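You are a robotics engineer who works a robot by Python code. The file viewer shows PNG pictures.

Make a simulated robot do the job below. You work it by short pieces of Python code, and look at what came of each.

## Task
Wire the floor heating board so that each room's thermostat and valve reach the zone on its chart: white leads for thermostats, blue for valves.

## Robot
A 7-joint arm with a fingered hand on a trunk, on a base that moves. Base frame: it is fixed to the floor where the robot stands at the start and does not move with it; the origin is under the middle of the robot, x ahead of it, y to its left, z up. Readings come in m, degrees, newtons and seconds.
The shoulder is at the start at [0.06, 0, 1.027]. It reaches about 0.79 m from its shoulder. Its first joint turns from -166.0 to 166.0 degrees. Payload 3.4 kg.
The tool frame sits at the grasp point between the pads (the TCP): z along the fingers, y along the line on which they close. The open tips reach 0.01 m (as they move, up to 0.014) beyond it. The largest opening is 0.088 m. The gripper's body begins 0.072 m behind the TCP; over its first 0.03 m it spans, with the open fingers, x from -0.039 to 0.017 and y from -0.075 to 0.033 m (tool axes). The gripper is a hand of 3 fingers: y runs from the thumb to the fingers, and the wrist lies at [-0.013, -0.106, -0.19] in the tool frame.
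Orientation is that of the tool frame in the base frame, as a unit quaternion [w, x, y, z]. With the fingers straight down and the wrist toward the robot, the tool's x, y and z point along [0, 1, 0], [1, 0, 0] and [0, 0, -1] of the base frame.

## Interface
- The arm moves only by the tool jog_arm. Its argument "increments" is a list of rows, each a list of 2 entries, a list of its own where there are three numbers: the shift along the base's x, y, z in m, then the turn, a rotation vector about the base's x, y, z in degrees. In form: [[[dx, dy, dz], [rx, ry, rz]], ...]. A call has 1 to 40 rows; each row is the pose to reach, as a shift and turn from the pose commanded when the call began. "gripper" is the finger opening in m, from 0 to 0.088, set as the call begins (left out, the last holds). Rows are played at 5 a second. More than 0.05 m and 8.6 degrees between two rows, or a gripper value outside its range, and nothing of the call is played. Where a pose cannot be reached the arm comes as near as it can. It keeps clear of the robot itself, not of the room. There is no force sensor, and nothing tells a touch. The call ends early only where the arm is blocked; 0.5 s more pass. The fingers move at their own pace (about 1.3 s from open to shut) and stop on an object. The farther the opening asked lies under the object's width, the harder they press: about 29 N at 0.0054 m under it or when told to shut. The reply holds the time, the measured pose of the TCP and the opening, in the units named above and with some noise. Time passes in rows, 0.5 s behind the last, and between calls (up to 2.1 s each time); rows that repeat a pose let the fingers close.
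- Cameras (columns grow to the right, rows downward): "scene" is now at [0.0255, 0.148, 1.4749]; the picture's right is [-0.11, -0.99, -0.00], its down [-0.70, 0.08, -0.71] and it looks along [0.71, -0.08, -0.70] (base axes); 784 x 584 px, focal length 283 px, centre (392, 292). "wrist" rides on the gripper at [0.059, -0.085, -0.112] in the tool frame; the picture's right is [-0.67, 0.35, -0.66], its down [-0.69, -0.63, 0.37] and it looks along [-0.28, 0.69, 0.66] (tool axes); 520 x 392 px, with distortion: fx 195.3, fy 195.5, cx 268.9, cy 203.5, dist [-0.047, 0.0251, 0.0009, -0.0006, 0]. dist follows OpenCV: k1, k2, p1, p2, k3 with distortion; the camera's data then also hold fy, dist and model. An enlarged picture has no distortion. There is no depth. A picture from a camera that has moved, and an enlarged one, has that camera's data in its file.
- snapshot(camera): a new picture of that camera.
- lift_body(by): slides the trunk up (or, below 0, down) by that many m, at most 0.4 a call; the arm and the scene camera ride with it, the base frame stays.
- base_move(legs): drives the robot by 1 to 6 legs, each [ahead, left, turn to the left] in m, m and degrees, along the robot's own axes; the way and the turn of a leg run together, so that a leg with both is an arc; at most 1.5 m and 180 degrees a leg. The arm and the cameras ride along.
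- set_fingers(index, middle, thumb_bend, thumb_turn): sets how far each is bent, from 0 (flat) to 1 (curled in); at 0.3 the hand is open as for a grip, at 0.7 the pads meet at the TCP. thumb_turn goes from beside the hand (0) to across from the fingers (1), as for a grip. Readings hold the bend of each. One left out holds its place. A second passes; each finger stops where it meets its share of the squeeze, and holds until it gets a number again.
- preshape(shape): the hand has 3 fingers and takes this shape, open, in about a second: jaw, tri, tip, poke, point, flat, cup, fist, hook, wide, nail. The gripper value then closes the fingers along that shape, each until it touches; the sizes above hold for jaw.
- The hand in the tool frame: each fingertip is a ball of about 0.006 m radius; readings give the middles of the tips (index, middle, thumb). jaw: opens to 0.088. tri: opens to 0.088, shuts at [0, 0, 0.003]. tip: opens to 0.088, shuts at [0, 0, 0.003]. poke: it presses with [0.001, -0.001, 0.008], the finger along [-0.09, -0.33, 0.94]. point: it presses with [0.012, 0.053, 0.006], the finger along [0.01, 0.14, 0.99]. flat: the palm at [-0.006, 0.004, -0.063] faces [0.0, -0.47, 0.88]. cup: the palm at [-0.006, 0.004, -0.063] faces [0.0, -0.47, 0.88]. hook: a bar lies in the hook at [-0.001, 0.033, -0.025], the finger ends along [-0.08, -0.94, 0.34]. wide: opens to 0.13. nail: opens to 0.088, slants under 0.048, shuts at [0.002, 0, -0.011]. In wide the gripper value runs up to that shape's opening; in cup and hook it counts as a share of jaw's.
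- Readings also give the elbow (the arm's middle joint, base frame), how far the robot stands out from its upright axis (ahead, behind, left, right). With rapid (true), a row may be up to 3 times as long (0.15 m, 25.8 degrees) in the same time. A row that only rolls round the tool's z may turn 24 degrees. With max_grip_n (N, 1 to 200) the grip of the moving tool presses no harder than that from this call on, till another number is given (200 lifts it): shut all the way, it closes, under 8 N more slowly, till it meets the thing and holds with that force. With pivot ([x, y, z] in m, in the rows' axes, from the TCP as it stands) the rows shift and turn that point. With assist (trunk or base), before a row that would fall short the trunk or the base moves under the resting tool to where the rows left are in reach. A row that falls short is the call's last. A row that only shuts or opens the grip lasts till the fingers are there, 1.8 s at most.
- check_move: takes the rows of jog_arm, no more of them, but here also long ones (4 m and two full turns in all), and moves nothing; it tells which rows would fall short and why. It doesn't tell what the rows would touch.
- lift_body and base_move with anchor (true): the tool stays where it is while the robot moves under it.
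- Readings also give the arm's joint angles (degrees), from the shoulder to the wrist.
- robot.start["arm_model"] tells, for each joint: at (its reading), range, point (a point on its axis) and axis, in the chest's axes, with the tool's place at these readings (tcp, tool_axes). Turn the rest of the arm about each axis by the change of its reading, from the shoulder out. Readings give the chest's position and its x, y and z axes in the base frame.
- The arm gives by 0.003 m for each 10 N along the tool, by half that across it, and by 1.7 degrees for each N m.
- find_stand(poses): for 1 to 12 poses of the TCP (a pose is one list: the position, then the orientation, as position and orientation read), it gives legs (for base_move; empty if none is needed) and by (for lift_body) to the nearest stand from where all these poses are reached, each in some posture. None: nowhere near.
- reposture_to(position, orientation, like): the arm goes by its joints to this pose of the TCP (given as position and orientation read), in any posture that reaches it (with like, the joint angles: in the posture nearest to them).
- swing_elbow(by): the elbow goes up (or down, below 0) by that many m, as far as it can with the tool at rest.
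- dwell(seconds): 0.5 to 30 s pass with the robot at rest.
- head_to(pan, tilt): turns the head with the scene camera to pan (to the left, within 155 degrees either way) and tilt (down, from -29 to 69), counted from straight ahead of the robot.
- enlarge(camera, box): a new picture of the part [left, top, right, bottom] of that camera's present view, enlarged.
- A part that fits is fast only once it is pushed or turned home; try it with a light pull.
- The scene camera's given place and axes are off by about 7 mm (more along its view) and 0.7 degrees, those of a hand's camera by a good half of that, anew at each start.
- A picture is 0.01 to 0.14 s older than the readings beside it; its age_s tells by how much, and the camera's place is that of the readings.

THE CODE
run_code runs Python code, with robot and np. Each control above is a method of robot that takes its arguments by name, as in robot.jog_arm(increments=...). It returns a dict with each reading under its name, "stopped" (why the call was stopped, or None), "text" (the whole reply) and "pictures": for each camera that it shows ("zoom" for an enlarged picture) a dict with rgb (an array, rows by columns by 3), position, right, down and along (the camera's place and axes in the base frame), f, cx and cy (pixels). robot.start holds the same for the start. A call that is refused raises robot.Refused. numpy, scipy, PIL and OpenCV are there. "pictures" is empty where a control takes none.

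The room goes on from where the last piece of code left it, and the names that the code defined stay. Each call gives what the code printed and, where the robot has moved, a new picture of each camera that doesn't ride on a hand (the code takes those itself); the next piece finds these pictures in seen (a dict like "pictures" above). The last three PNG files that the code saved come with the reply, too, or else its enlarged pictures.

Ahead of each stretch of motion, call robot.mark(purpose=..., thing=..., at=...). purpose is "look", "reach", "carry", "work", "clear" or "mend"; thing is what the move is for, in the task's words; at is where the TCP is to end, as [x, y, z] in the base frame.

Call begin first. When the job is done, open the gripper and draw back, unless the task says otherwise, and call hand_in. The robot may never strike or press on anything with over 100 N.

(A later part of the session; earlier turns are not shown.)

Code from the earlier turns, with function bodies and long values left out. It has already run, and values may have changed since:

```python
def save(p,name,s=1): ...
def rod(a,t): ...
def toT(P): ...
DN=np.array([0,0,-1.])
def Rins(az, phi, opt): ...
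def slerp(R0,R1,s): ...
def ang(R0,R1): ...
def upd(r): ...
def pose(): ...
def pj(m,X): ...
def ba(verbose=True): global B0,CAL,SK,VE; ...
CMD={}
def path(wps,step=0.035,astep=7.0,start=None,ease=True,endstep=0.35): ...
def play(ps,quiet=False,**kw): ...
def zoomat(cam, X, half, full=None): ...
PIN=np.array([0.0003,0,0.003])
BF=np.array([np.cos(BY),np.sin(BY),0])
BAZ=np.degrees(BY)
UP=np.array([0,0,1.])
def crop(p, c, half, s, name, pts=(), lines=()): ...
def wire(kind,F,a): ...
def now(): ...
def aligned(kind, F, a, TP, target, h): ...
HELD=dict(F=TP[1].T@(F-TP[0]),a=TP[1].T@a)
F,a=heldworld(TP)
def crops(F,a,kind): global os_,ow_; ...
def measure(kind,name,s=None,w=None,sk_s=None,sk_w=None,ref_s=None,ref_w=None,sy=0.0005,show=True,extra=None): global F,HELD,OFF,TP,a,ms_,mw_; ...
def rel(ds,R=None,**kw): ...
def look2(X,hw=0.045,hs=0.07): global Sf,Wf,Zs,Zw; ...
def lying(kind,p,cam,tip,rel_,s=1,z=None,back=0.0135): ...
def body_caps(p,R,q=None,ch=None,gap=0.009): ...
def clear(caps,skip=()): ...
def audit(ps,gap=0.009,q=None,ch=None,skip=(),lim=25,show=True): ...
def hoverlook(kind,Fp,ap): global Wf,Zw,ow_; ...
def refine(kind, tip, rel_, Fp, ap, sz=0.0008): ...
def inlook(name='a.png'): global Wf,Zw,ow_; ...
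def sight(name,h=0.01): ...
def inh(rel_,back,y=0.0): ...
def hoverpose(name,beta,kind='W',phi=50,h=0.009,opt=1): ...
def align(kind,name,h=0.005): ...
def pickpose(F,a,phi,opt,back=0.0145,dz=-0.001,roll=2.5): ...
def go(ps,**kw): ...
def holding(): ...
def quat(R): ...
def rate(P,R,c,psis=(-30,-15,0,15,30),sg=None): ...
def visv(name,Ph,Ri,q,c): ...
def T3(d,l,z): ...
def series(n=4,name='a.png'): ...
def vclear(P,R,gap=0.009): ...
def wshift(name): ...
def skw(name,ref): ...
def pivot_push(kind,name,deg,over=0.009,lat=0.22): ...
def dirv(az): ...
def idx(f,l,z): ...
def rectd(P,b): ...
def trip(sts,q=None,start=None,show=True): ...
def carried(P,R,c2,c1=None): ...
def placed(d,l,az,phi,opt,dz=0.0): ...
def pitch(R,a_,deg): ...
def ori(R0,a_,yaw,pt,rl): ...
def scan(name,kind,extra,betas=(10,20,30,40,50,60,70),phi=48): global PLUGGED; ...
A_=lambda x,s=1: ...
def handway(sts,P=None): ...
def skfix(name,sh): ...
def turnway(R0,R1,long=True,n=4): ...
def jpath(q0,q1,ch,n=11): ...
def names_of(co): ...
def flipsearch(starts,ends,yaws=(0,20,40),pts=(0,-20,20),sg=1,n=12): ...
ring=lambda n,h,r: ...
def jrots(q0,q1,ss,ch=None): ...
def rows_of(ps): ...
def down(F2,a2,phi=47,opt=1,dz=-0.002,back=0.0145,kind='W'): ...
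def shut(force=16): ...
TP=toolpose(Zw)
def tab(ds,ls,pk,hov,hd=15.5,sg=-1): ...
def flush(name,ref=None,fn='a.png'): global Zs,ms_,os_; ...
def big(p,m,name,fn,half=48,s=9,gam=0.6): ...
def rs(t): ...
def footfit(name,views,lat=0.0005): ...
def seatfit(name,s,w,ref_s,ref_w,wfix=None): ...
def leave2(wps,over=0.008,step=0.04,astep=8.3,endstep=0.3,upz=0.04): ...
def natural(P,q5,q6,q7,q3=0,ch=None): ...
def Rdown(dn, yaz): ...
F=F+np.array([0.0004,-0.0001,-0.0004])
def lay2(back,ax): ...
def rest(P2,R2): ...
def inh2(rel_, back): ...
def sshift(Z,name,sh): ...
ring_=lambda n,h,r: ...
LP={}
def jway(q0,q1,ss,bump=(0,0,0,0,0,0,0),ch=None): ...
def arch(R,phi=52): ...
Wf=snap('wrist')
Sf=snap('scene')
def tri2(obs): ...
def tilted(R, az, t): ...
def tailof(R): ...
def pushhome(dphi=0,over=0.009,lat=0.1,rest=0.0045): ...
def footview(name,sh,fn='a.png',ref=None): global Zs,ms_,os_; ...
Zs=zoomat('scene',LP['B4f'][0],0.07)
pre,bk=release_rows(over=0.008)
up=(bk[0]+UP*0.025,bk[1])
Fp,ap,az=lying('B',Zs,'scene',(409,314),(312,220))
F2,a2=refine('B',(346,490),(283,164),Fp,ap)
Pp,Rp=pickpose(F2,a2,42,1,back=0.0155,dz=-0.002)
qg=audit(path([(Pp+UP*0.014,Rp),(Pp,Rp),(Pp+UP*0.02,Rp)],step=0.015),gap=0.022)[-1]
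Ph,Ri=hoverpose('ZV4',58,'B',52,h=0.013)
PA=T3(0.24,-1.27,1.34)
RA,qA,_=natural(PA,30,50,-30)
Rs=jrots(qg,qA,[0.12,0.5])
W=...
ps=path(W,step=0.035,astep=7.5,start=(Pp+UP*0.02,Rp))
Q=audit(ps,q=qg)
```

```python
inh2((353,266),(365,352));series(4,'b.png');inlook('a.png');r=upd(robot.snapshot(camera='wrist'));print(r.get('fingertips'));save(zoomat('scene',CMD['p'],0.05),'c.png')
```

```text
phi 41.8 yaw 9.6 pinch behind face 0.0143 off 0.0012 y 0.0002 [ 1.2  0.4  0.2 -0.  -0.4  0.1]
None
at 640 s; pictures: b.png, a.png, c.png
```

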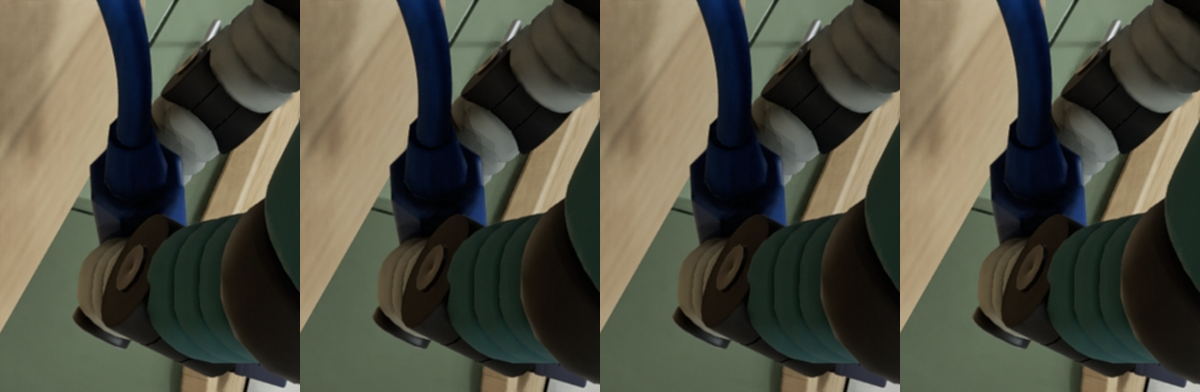

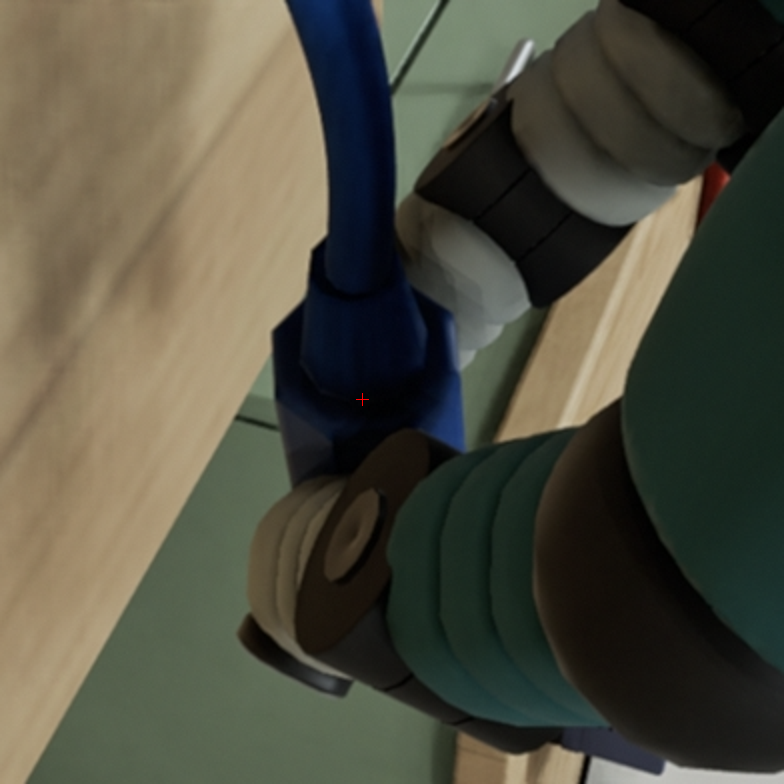

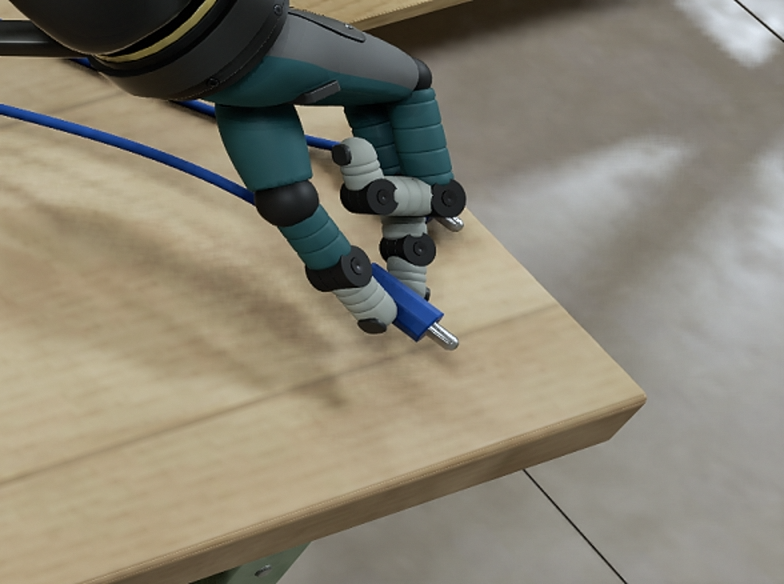

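```python
ps=path(W,step=0.035,astep=7.5);go(ps);holding()
Z1=zoomat('scene',T3(0.17,-1.1,0.93),0.27);save(Z1,'b.png');inlook('a.png');save(Wf,'w.png',2)
```

```text
t 646.6 rows 31 stop None pos [ 0.746  -0.4337  1.129 ] err mm [ 0.6  1.4 -1. ] deg 0.3 gap 0.004 q [50.9, 25.9, -1.6, 104.8, 98.3, 75.6, -78.7]
tips apart 0.0172 [0.0035 0.0082 0.0033] [-0.0068 -0.009   0.0013]
at 648 s; pictures: scene, b.png, a.png, w.png
```

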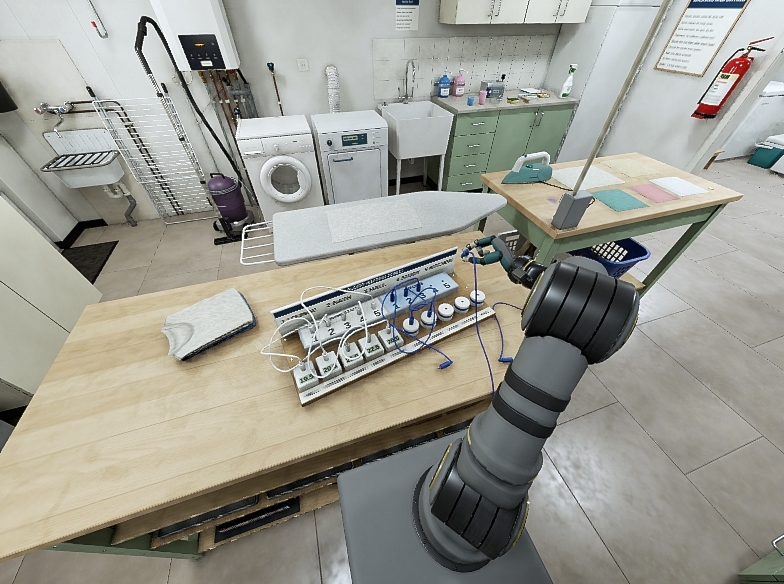

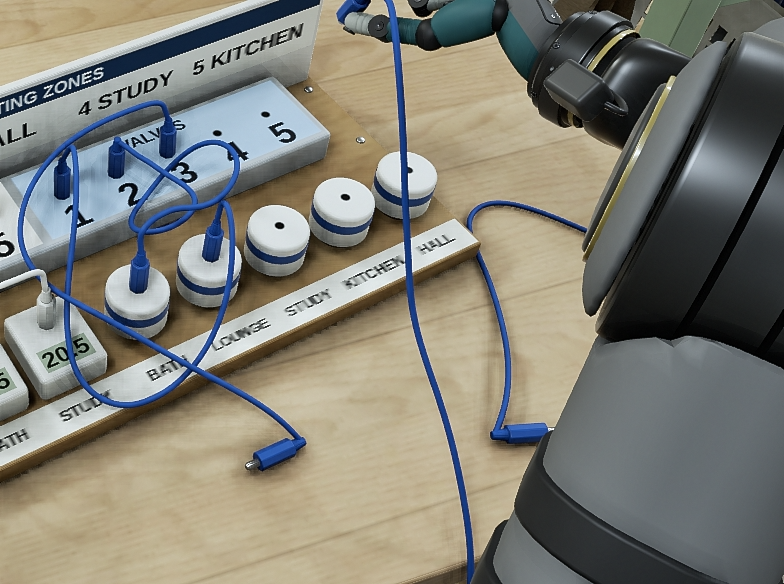

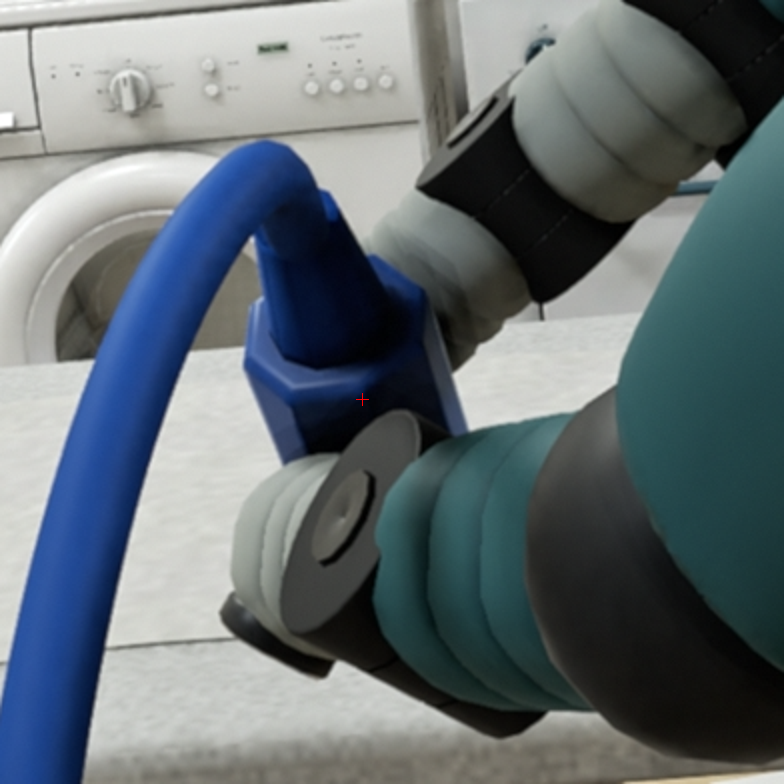

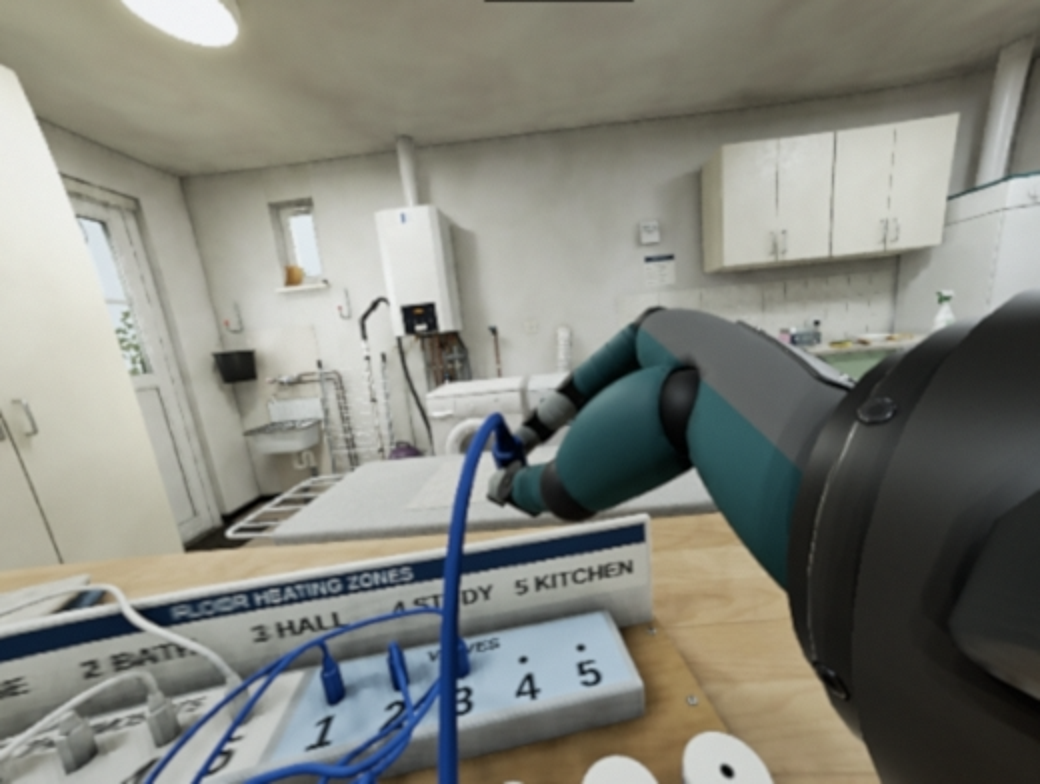

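```python
inh2((294,220),(333,322));inh((294,220),(333,322))
Z1=zoomat('scene',T3(0.03,-1.07,0.87),0.1);save(Z1,'b.png');Zs=zoomat('scene',CMD['p'],0.05);save(Zs,'c.png');inlook('a.png');print(pose()[0])
```

```text
phi 54.5 yaw 5.8 pinch behind face 0.0153 off -0.0009 y -0.0003 [-0.9 -0.4 -0.2  0.1  0.3 -0.1]
len 0.0092 phi 58.5 off -0.0000 behind back 0.0074
[ 0.746  -0.4337  1.129 ]
at 652 s; pictures: b.png, c.png, a.png
```

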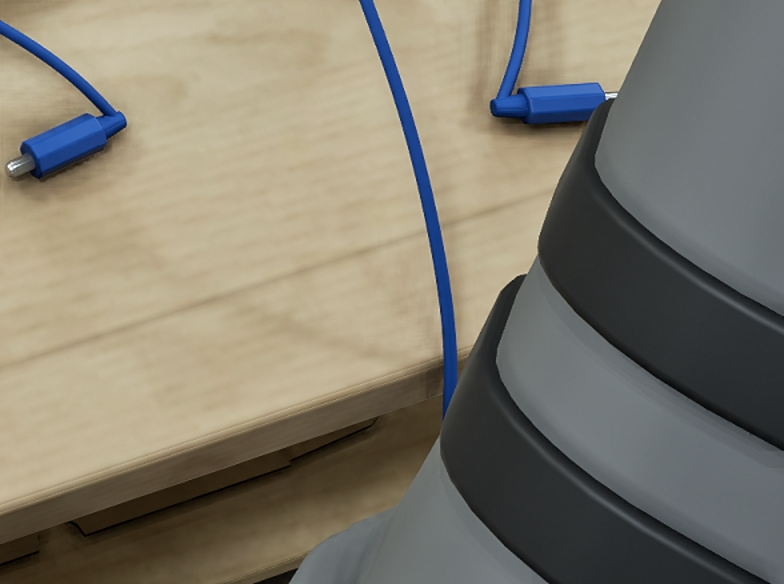

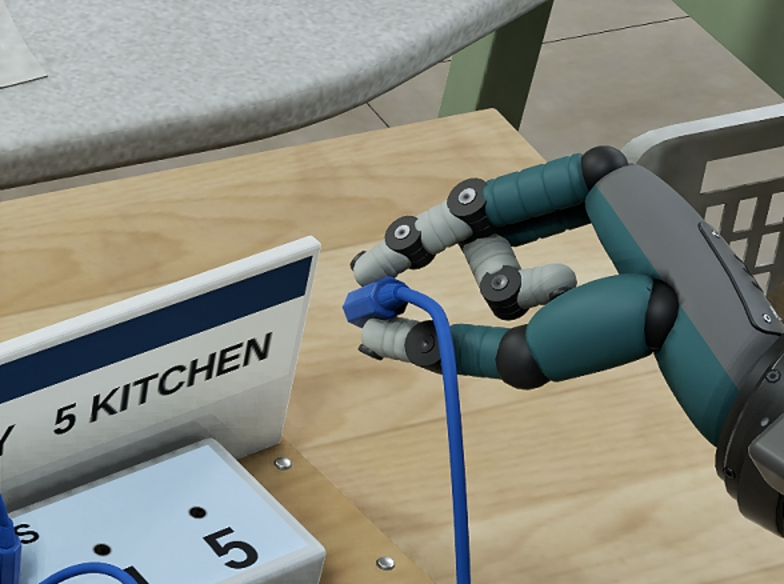

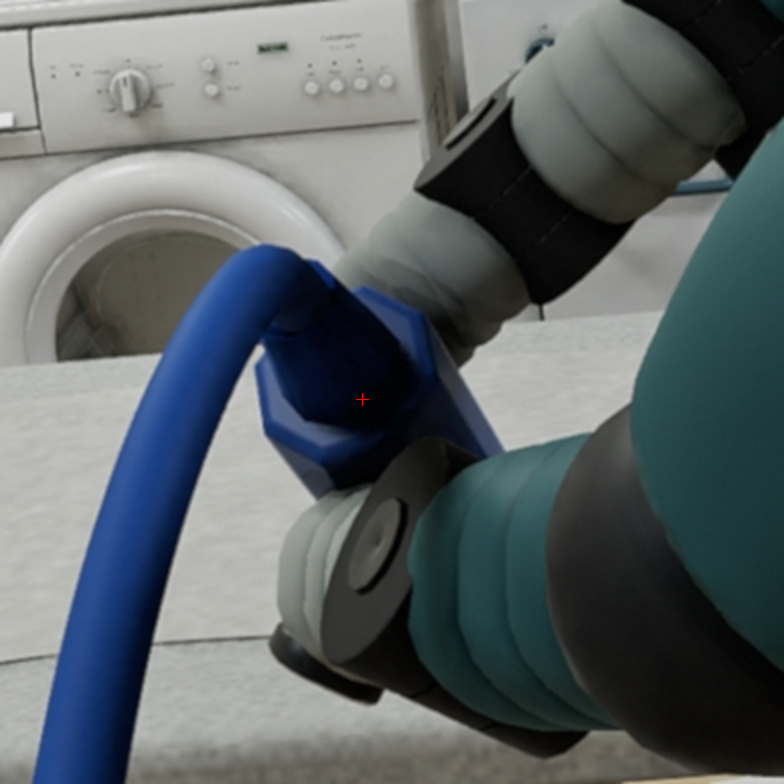

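```python
def upright(name,beta,phi,yaw,h,back=0.015,G=None):
    R=Rins(BAZ+beta,phi,1);f,y=np.radians([phi,yaw]);a_=R@np.array([-np.sin(f)*np.cos(y),np.sin(y),np.cos(f)*np.cos(y)])
    ax=np.cross(a_,DN);R=(rod(ax/np.linalg.norm(ax),np.arcsin(np.linalg.norm(ax))) if np.linalg.norm(ax)>1e-6 else np.eye(3))@R
    return SK[name]+UP*(h+0.0095+back)-R@(PIN if G is None else G),R
x=inh2((300,295),(345,378))
Ph,Ri=upright('ZV4',58,56,16,0.014)
ps=path([(Ph+UP*0.055-0.035*BF,slerp(CMD['R'],Ri,0.7)),(Ph+UP*0.015-0.004*BF,Ri),(Ph,Ri)],step=0.035,astep=8);Q=audit(ps)
play(ps,gripper=0.0,max_grip_n=11);holding();sight('ZV4');save(zoomat('scene',T3(0.17,-1.1,0.93),0.3,Sf),'c.png')
```

```text
phi 54.7 yaw 12.3 pinch behind face 0.0203 off -0.0011 y -0.0004 [-1.1 -0.6 -0.1  0.1  0.3 -0.2]
rows 8 end q [ 36.  56.  -3.  67.  66.  59. -27.] err 0.0000 margin 41 max dq 11 min|q6| 58 {'ctl': (24.2, 'mid', 7), 'sign': (20.4, 'finger', 7)}
t 656.4 rows 8 stop None pos [ 0.84   -0.3833  0.9701] err mm [-0.9 -0.1  1. ] deg 0.2 gap 0.005 q [33.3, 55.7, -7.2, 67.0, 70.2, 60.6, -27.6]
tips apart 0.0208 [0.002  0.0089 0.0044] [-0.004  -0.0119  0.0025]
at 659 s; pictures: scene, a.png, b.png, c.png
```

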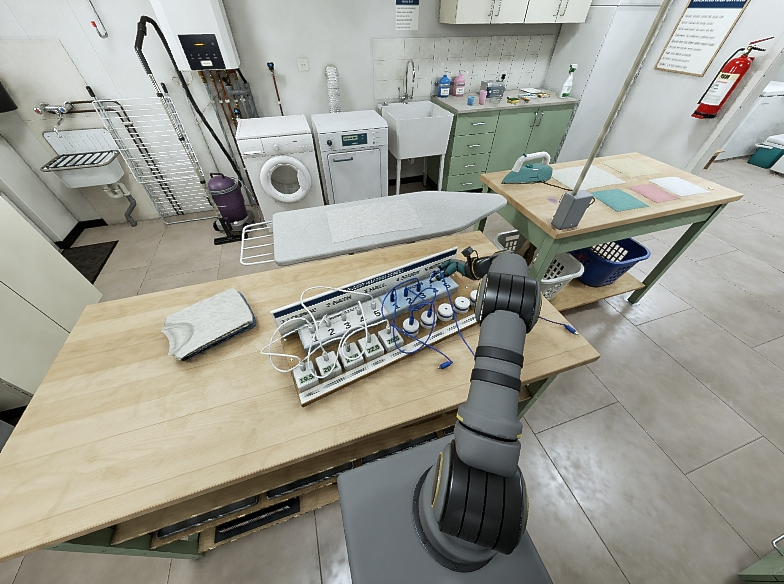

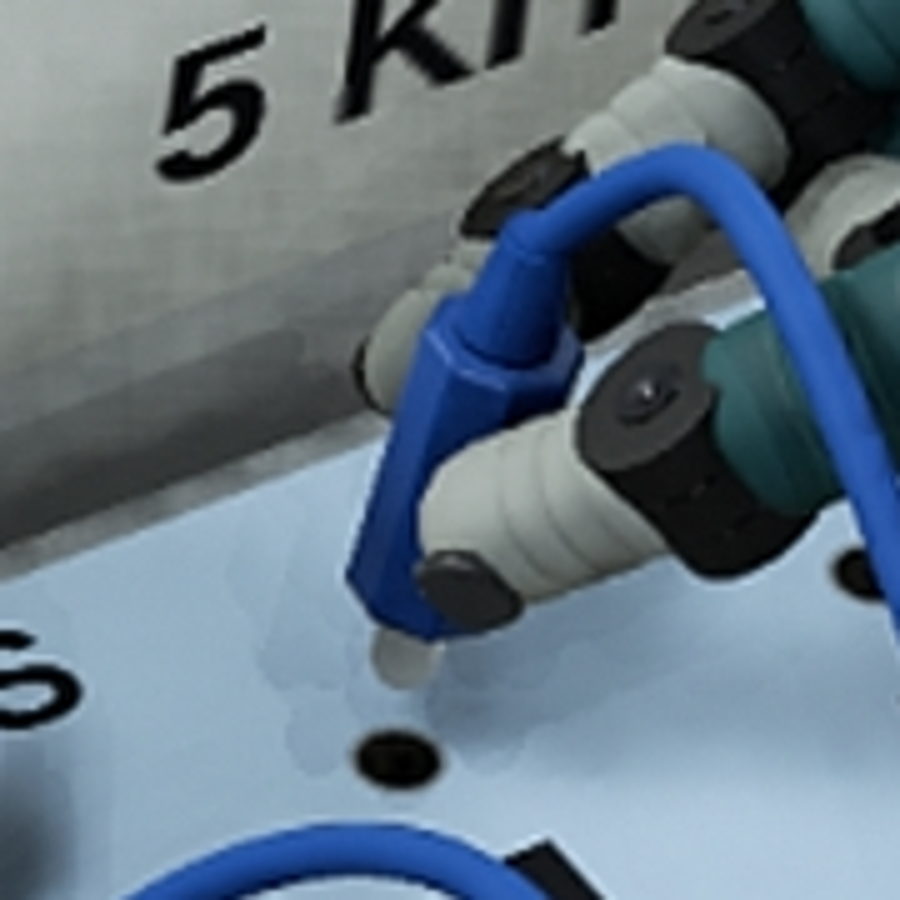

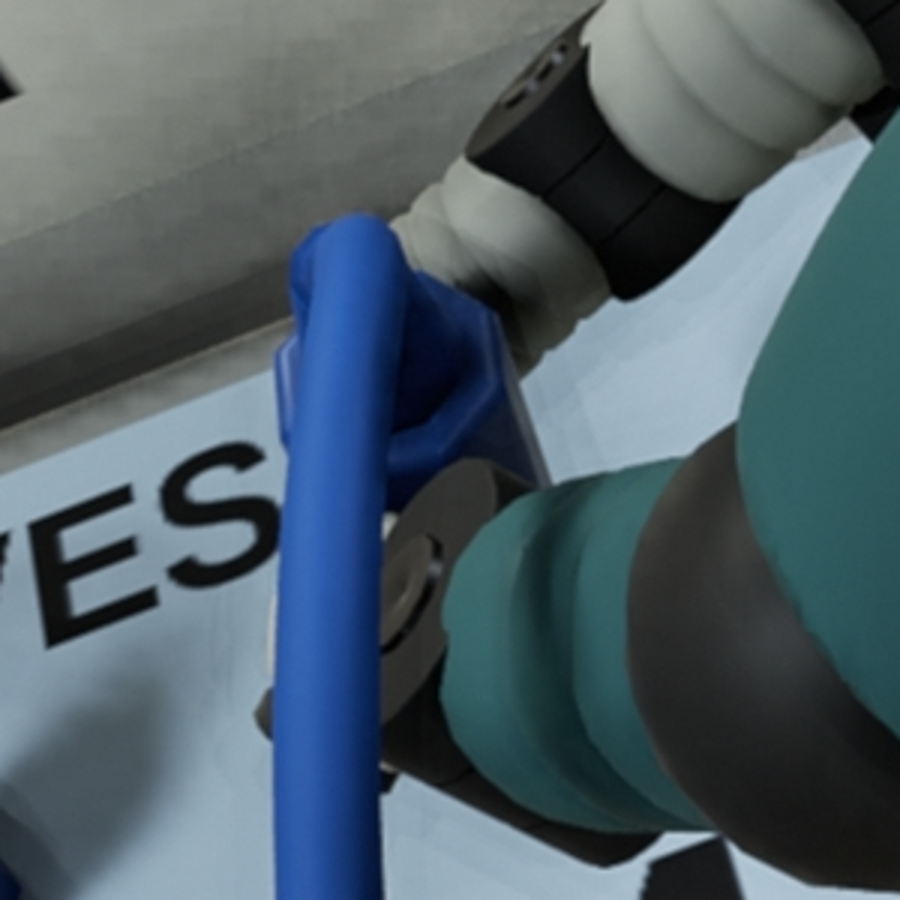

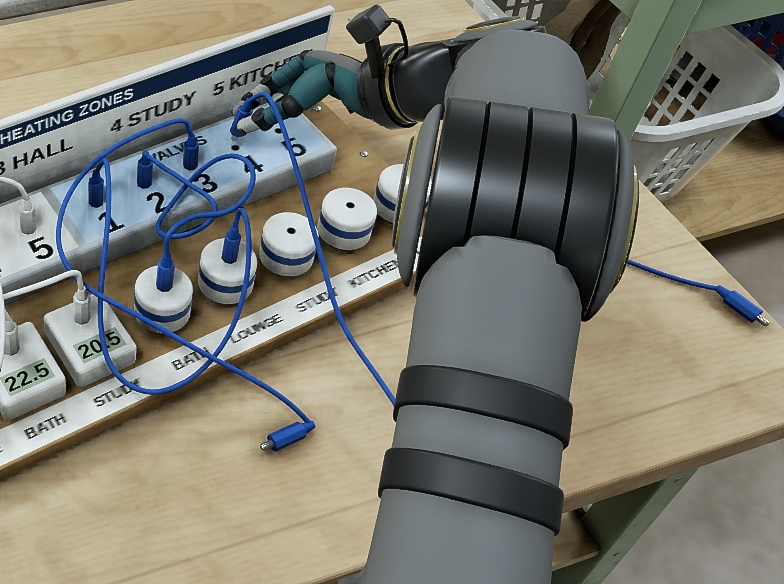

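```python
measure('B','ZV4',s=dict(tip=(406,655),rel=(535,240),back=(510,335)),w=dict(rel=(338,268),back=(388,372)),sk_w=skfix('ZV4',(-0.9,0.3)),sk_s=(398,760),sy=0.0015)
Pa,Ra=aligned('B',F,a,TP,SK['ZV4'],0.003);cl=clear(body_caps(Pa-UP*0.0165,Ra));print({k:v for k,v in cl.items() if v[0]<30},'tilt',np.degrees(np.arccos(-a[2])))
if np.linalg.norm(Pa-TP[0])<0.015 and a[2]<-0.95:
    robot.mark(purpose='work',thing='blue study valve lead into zone 4 valve socket',at=(Pa-UP*0.0125).tolist())
    align('B','ZV4',0.003);print(skfix('ZV4',(-0.9,0.3)));holding()
```

```text
scene socket shift mm [-0.9569 -0.1561]
wrist socket shift mm [-0.9  0.3]
res [ 0.4 -0.3 -0.5 -2.2 -1.9 -0.4  1.6  1.  -0.4  1.  -0.4  0.2  1.5] sd mm [0.38 0.18 0.32]
axis in tool [-0.7353  0.2179  0.6418] phi 50.1 pinch behind face 0.0160 outward -0.0006
pin end - socket mm [-4.003   1.7535 12.2615] axis [-0.042   0.1287 -0.9908]
{'ctl': (3.7, 'mid'), 'sign': (18.1, 'finger'), 'plugZV3': (28.7, 'tip')} tilt 7.780145631056898
t 660.1 rows 3 stop None pos [ 0.8439 -0.3804  0.96  ] err mm [ 0.2  0.9 -0.3] deg 0.1 gap 0.0051 q [30.5, 53.0, -8.1, 70.7, 69.2, 53.8, -31.7]
(np.float64(510.37950720671785), np.float64(645.5924055350606))
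tips apart 0.0208 [0.002  0.0089 0.0044] [-0.004  -0.0119  0.0025]
at 661 s; pictures: scene, c.png, a.png, b.png
```

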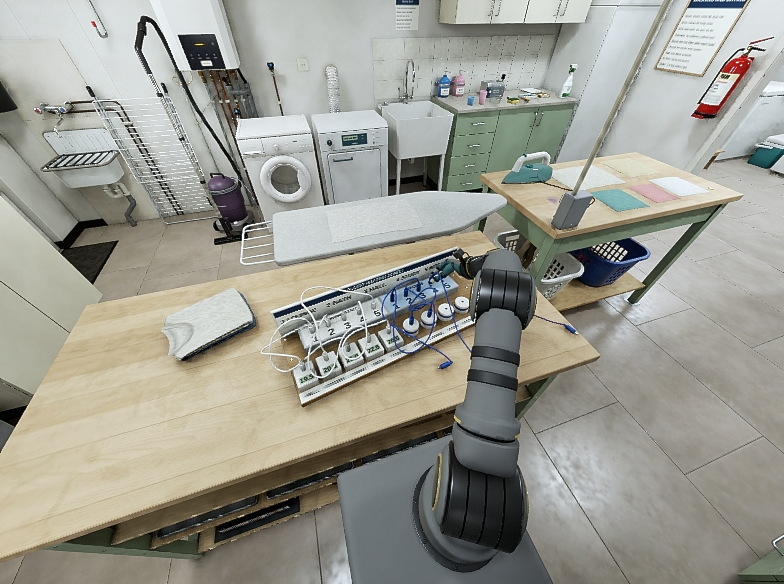

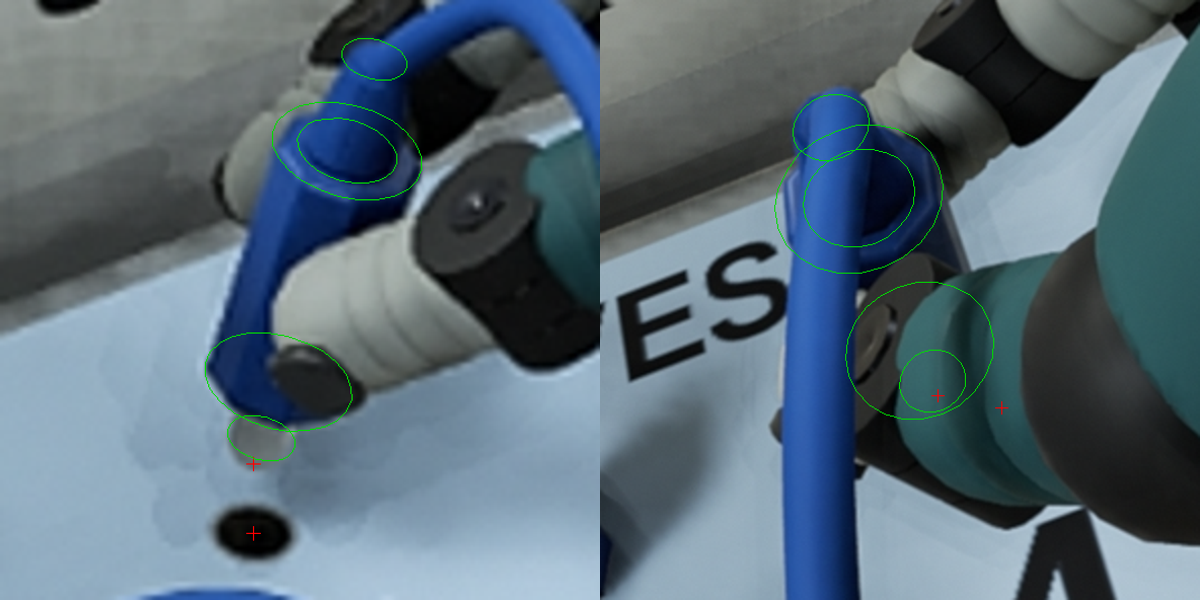

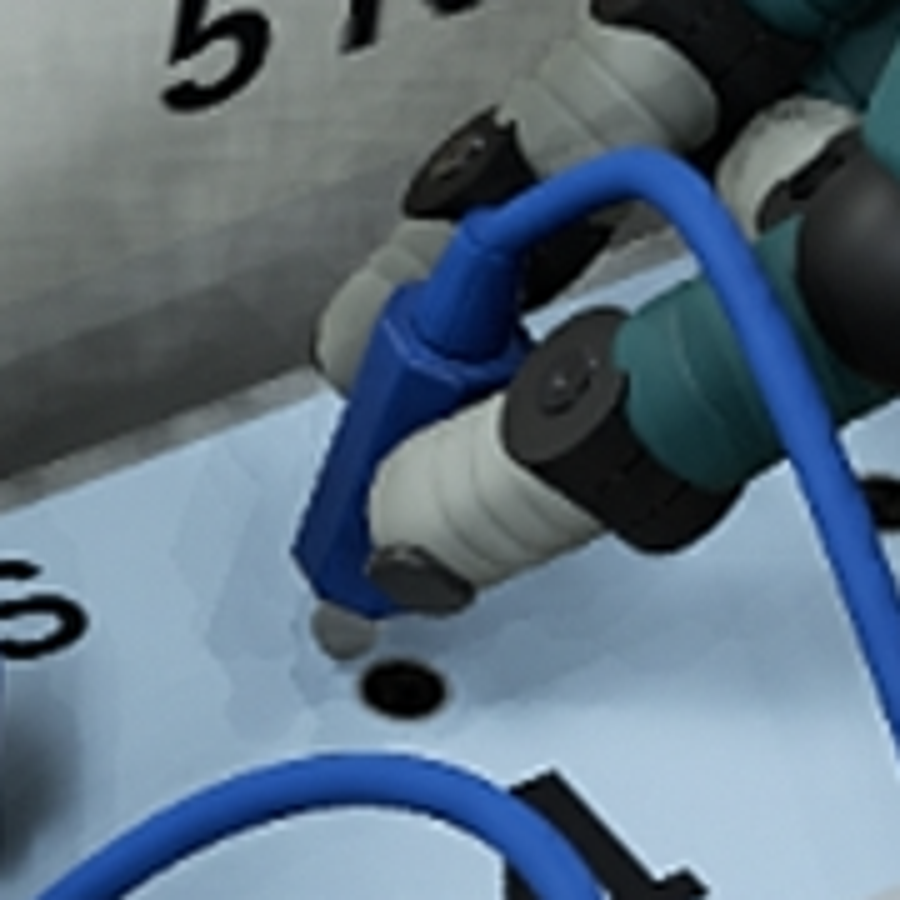

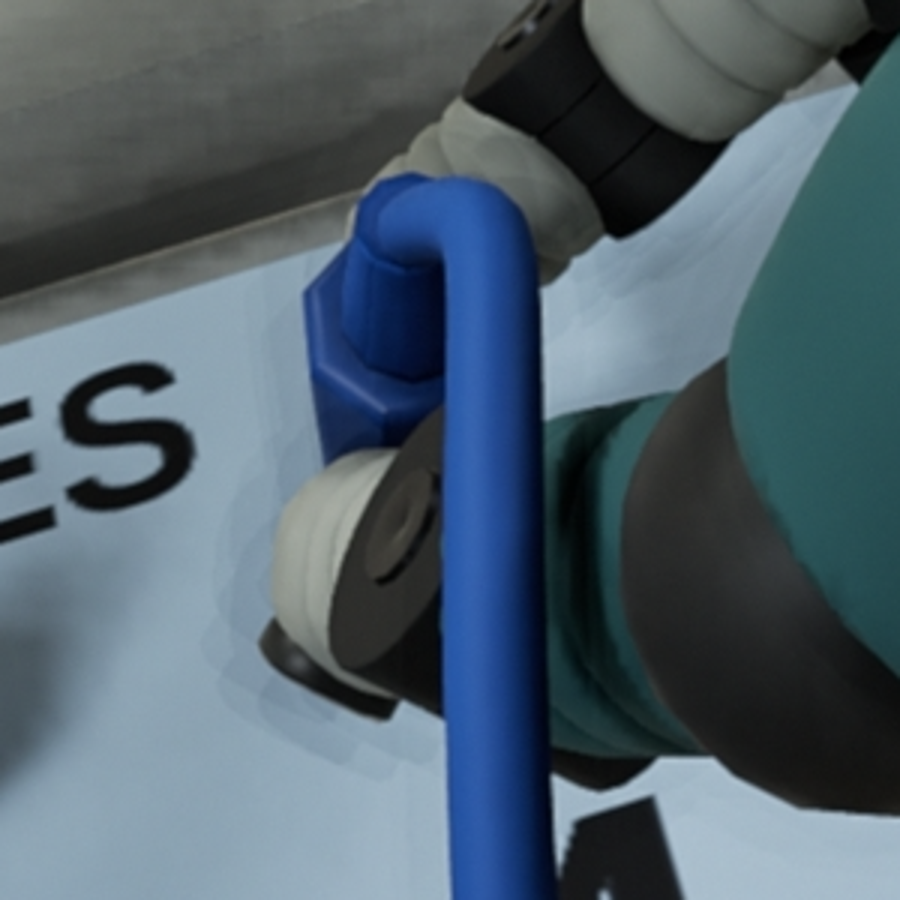

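```python
measure('B','ZV4',s=dict(tip=(345,628),rel=(495,236),back=(457,327)),w=dict(rel=(405,222),back=(412,325)),sk_w=skfix('ZV4',(-0.9,0.3)),sk_s=(403,689),sy=0.0015)
print(HELD);inlook('a.png');save(zoomat('scene',T3(0.17,-1.1,0.93),0.3),'b.png')
```

```text
scene socket shift mm [-1.0245 -0.2373]
wrist socket shift mm [-0.9  0.3]
res [-0.   0.2 -1.4 -2.4 -0.6 -0.9  0.7  1.9  0.5  0.2 -0.1  0.1  1.2] sd mm [0.43 0.18 0.38]
axis in tool [-0.6214  0.1863  0.761 ] phi 40.4 pinch behind face 0.0181 outward -0.0002
pin end - socket mm [1.8846 5.3552 1.9871] axis [-0.0077  0.1647 -0.9863]
{'F': array([-0.0124,  0.0023,  0.0171]), 'a': array([-0.6214,  0.1863,  0.761 ])}
at 664 s; pictures: c.png, a.png, b.png
```

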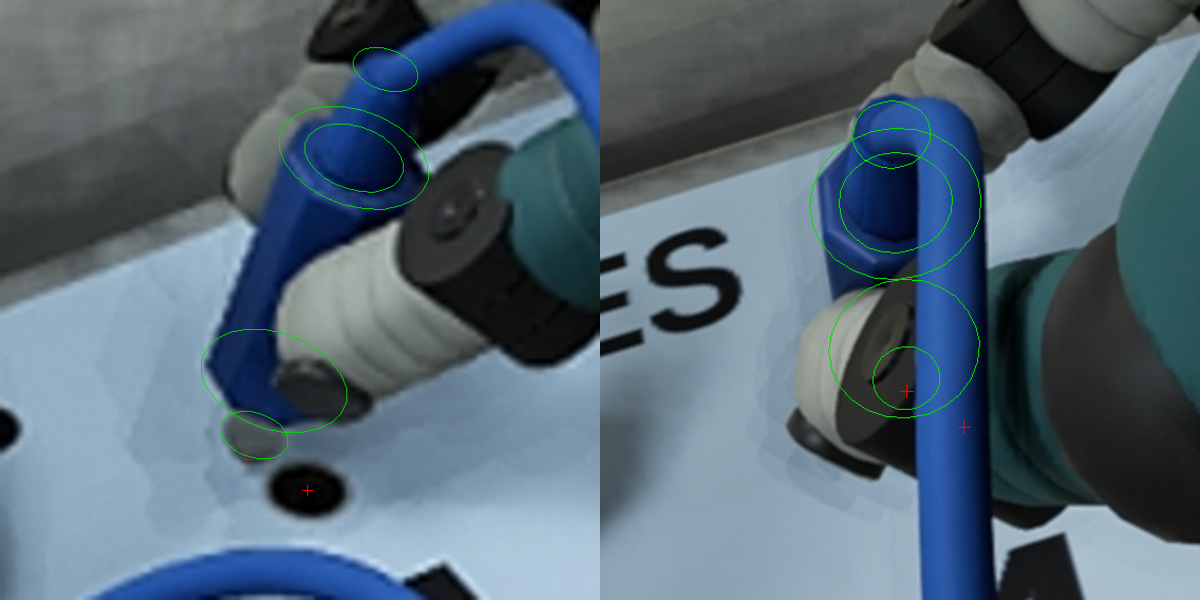

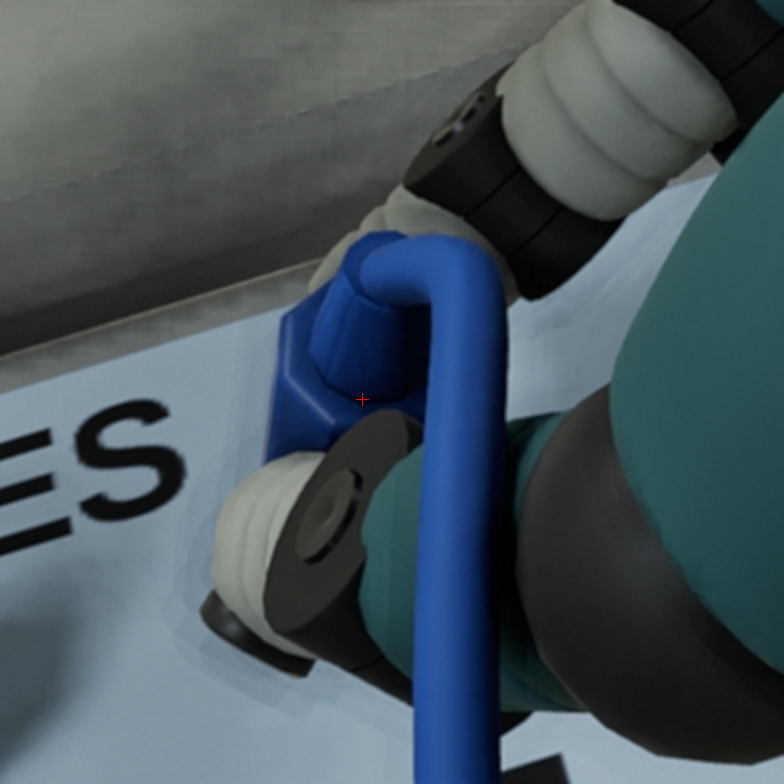

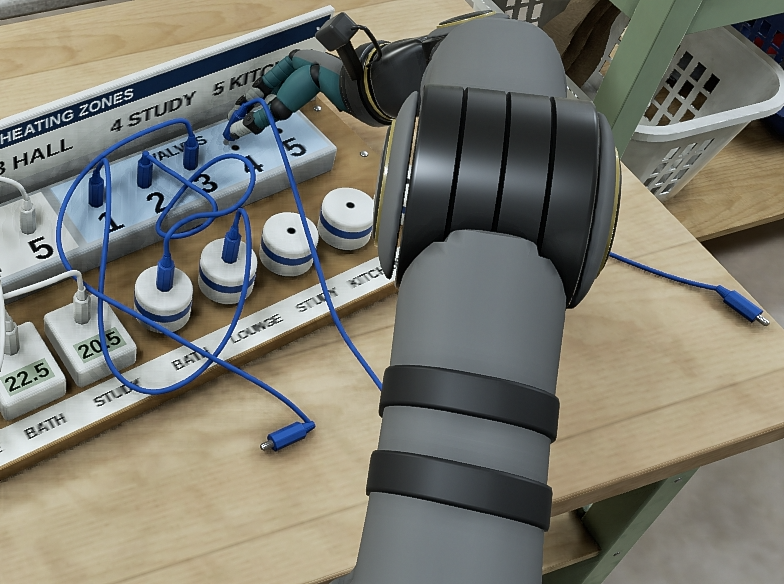

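```python
import cv2
def autotilt(name,sh,F0_,a0_,TP_,rng=np.arange(-5,50,1.0)):
    Z=zoomat('scene',SK[name]+UP*0.02,0.07,Sf);m=sshift(Z,name,sh);im=Z['rgb'].astype(int);R_,G_,B_=im[...,0],im[...,1],im[...,2]
    sc_=np.where((B_>1.7*R_+5)&(B_-G_>15),1.,np.where((B_>R_+22)&(R_>85),-1.,0.))
    p,R=TP_;y=R[:,1];Gp=p+R@PIN;t=np.linalg.lstsq(np.c_[a0_,-y],Gp-F0_,rcond=None)[0];G=F0_+a0_*t[0];tt_=np.linspace(0,2*np.pi,12,endpoint=False);bst=None
    for dl in rng:
        a_=rod(y,np.radians(dl))@a0_;e1=np.cross(a_,y);e1/=np.linalg.norm(e1);e2=np.cross(a_,e1);circ_=0.0063*(np.outer(np.cos(tt_),e1)+np.outer(np.sin(tt_),e2))
        for s in(-0.002,-0.001,0,0.001,0.002):
            F_=G+a_*(-t[0]+s);uv=np.array([pj(m,X) for X in np.r_[F_+circ_,F_-0.022*a_+circ_]])
            mk=np.zeros(sc_.shape,np.uint8);cv2.fillConvexPoly(mk,cv2.convexHull(np.round(uv*8).astype(np.int32)),1,shift=3);v=sc_[mk>0].sum()
            if bst is None or v>bst[0]: bst=(v,dl,s,F_,a_)
    return bst,G,y,Z,m
(v,dl,s_,F_,a_),G,y_,Z,m=autotilt('ZV4',(-1.0,-0.2),F,a,TP)
print('score',v,'turned',dl,'shift',s_,'axis',a_,'tilt',np.degrees(np.arccos(-a_[2])))
crop(Z,pj(m,SK['ZV4']+UP*0.015),90,5,'c.png',lines=[[pj(m,X) for X in L] for L in wire('B',F_,a_)])
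Rl=rod(y_,np.radians(3));c=G+Rl@(F_+0.0065*a_-G);d=SK['ZV4']-c;L=np.linalg.norm(c-G);print('centre of pin end - socket',-d*1000,'L',L)
if 2<dl<45 and v>400 and np.linalg.norm(d)<0.03:
    hz=max(0,d[2]+0.0045);dh=d*[1,1,0];u0=(G-c)/L
    ds=[dh*0.6+UP*hz,dh+UP*hz*0.8,dh+UP*(d[2]+0.002),d-UP*0.001]
    for k in(0.3,0.6,0.85,1.0):
        u=u0*(1-k)+UP*k;u/=np.linalg.norm(u);ds.append(SK['ZV4']-UP*0.001+u*L-G)
    print(np.round(np.array(ds)*1000,1));rel(ds);holding()
    look2(SK['ZV4']+UP*0.015);crops(SK['ZV4']+UP*0.012,DN,'B')
```

```text
score 1004.0 turned 9.0 shift -0.001 axis [ 0.0206  0.3118 -0.9499] tilt 18.207293191467958
centre of pin end - socket [2.8703 9.5121 7.2583] L 0.02475810630618423
[[-1.7 -5.7  0. ]
 [-2.9 -9.5  0. ]
 [-2.9 -9.5 -5.3]
 [-2.9 -9.5 -8.3]
 [-2.6 -6.9 -7.4]
 [-2.4 -4.2 -6.9]
 [-2.2 -2.  -6.6]
 [-2.1 -0.6 -6.6]]
t 669.5 rows 8 stop None pos [ 0.841  -0.3828  0.9538] err mm [-0.6 -0.9  0.1] deg 0.2 gap 0.0043 q [30.9, 53.4, -7.7, 71.3, 69.4, 53.4, -32.8]
tips apart 0.0192 [0.003  0.0072 0.0046] [-0.0022 -0.012   0.0021]
at 670 s; pictures: scene, c.png, a.png, b.png
```

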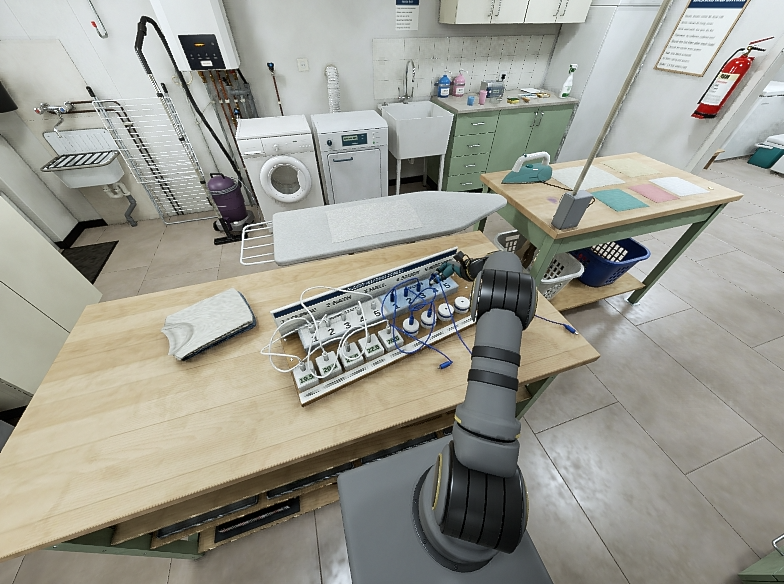

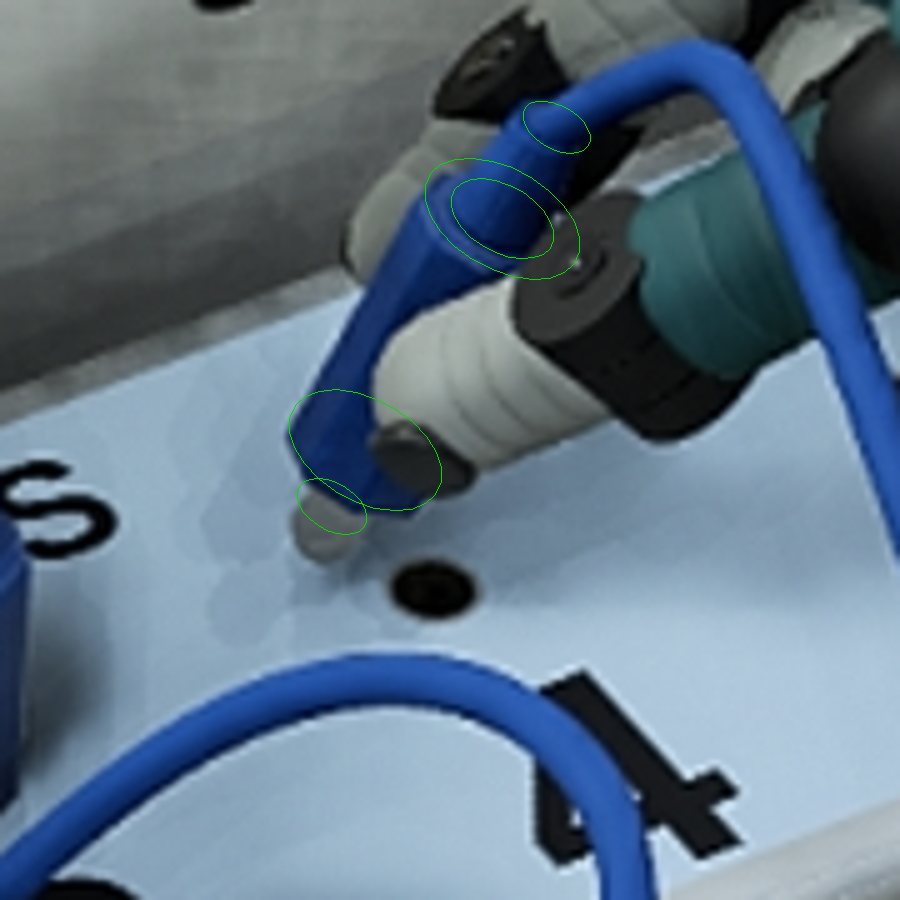

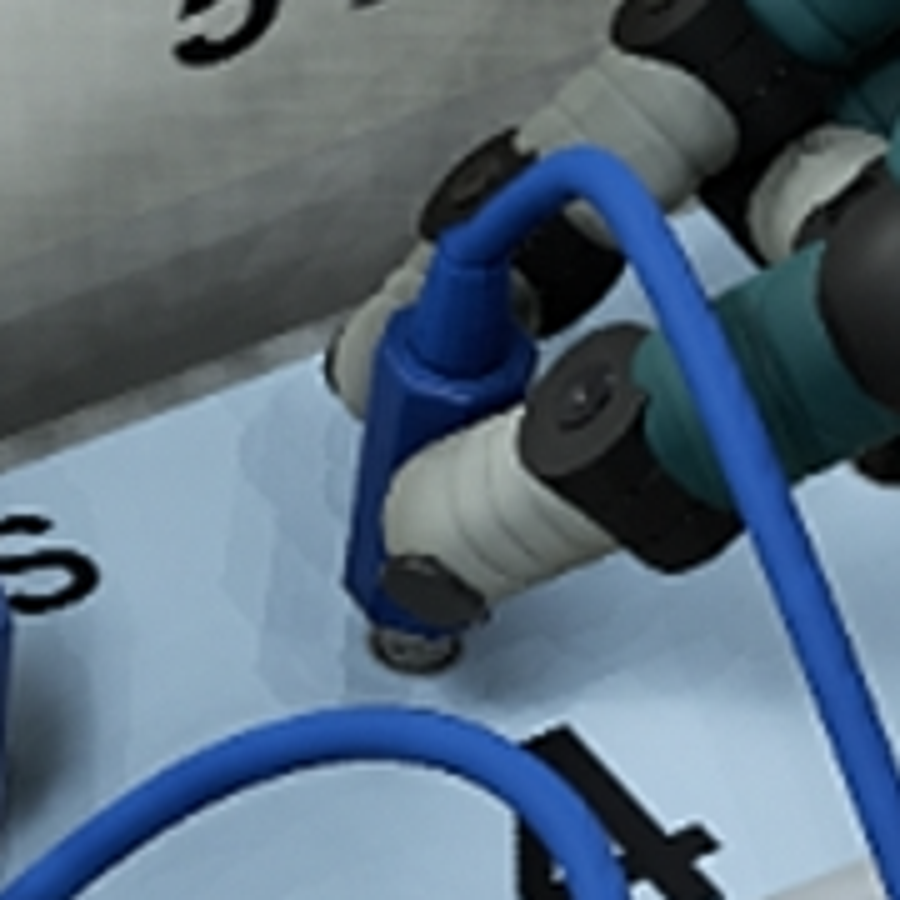

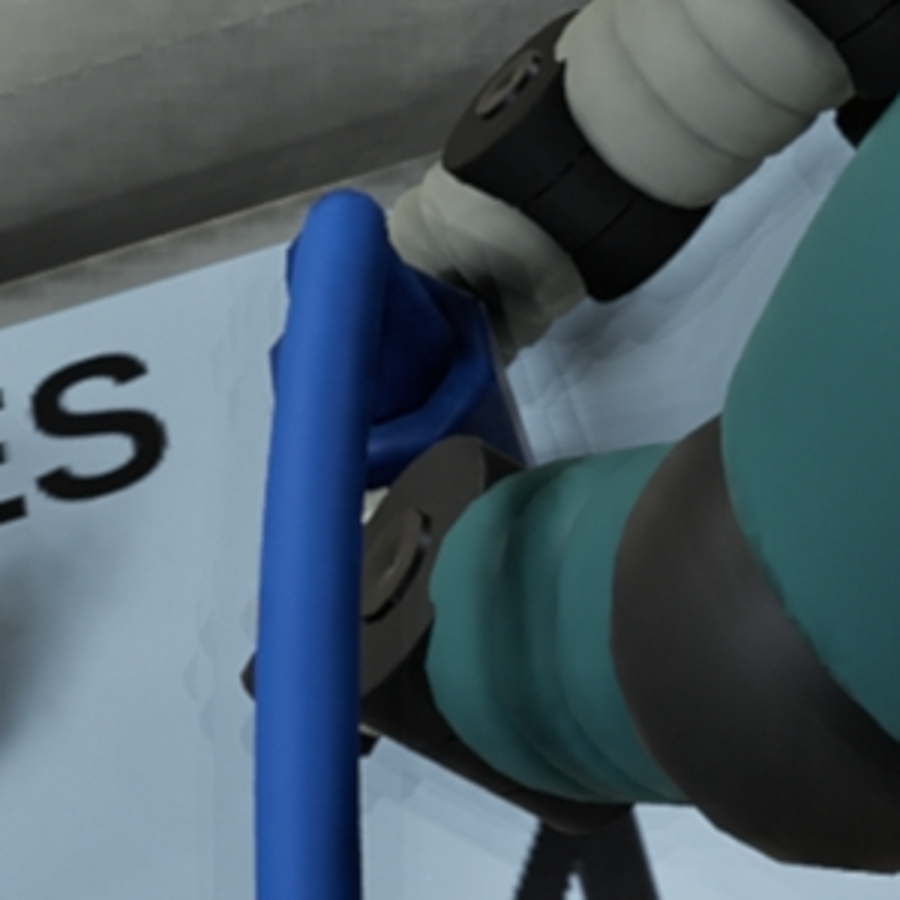

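```python
p0,R0=CMD['p'].copy(),CMD['R'].copy();Gt=np.array([0.0,-0.0015,0.003]);G=p0+R0@Gt
z_=R0[:,2];hh=np.degrees(np.arctan2(R0[1,1],R0[0,1]))+90;R1=Rins(hh,np.degrees(np.arccos(-z_[2])),1);print(hh-BAZ,ang(R0,R1))
ps=[(G-UP*dz-slerp(R0,R1,k)@Gt,slerp(R0,R1,k)) for dz,k in((0.0012,0.15),(0.0025,0.35),(0.0035,0.55),(0.004,0.7))]
print({k:v for k,v in clear(body_caps(ps[-1][0]-UP*0.006,ps[-1][1])).items() if v[0]<30})
play(ps);holding()
pushhome(0,over=0.009,lat=0.1,rest=0.0015) if False else None
p0,R0=CMD['p'].copy(),CMD['R'].copy();zh=R0[:,2]*[1,1,0];zh/=np.linalg.norm(zh);pb=pose()[0]
r=rel([-UP*0.0015,-UP*0.005+zh*0.0003,-UP*0.008+zh*0.0006,-UP*0.0105+zh*0.0009,-UP*0.0105+zh*0.0009],gripper=0.0,max_grip_n=200);print((pose()[0]-pb)*1000);holding()
footview('ZV4',(-1.0,-0.2),'b.png');inlook('a.png');save(zoomat('scene',T3(0.17,-1.1,0.93),0.3),'c.png')
```

```text
56.188997595828724 12.786430302638669
{'ctl': (6.8, 'tip'), 'sign': (21.6, 'finger'), 'plugZV3': (28.2, 'tip')}
t 670.9 rows 4 stop None pos [ 0.8411 -0.3816  0.9518] err mm [-0.2  0.3  1.8] deg 0.2 gap 0.0043 q [34.9, 51.4, -2.2, 78.4, 78.7, 48.6, -49.9]
tips apart 0.0199 [0.003  0.0072 0.0046] [ 0.001  -0.0127  0.0029]
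t 672.0 rows 5 stop None pos [ 0.8424 -0.38    0.9458] err mm [1.  1.  6.3] deg 0.4 gap 0.0031 q [35.1, 52.5, -1.7, 77.9, 79.5, 48.3, -51.1]
[ 1.3  1.6 -6. ]
tips apart 0.0187 [0.0014 0.0066 0.0029] [ 0.0005 -0.0121  0.0023]
at 672 s; pictures: scene, b.png, a.png, c.png
```

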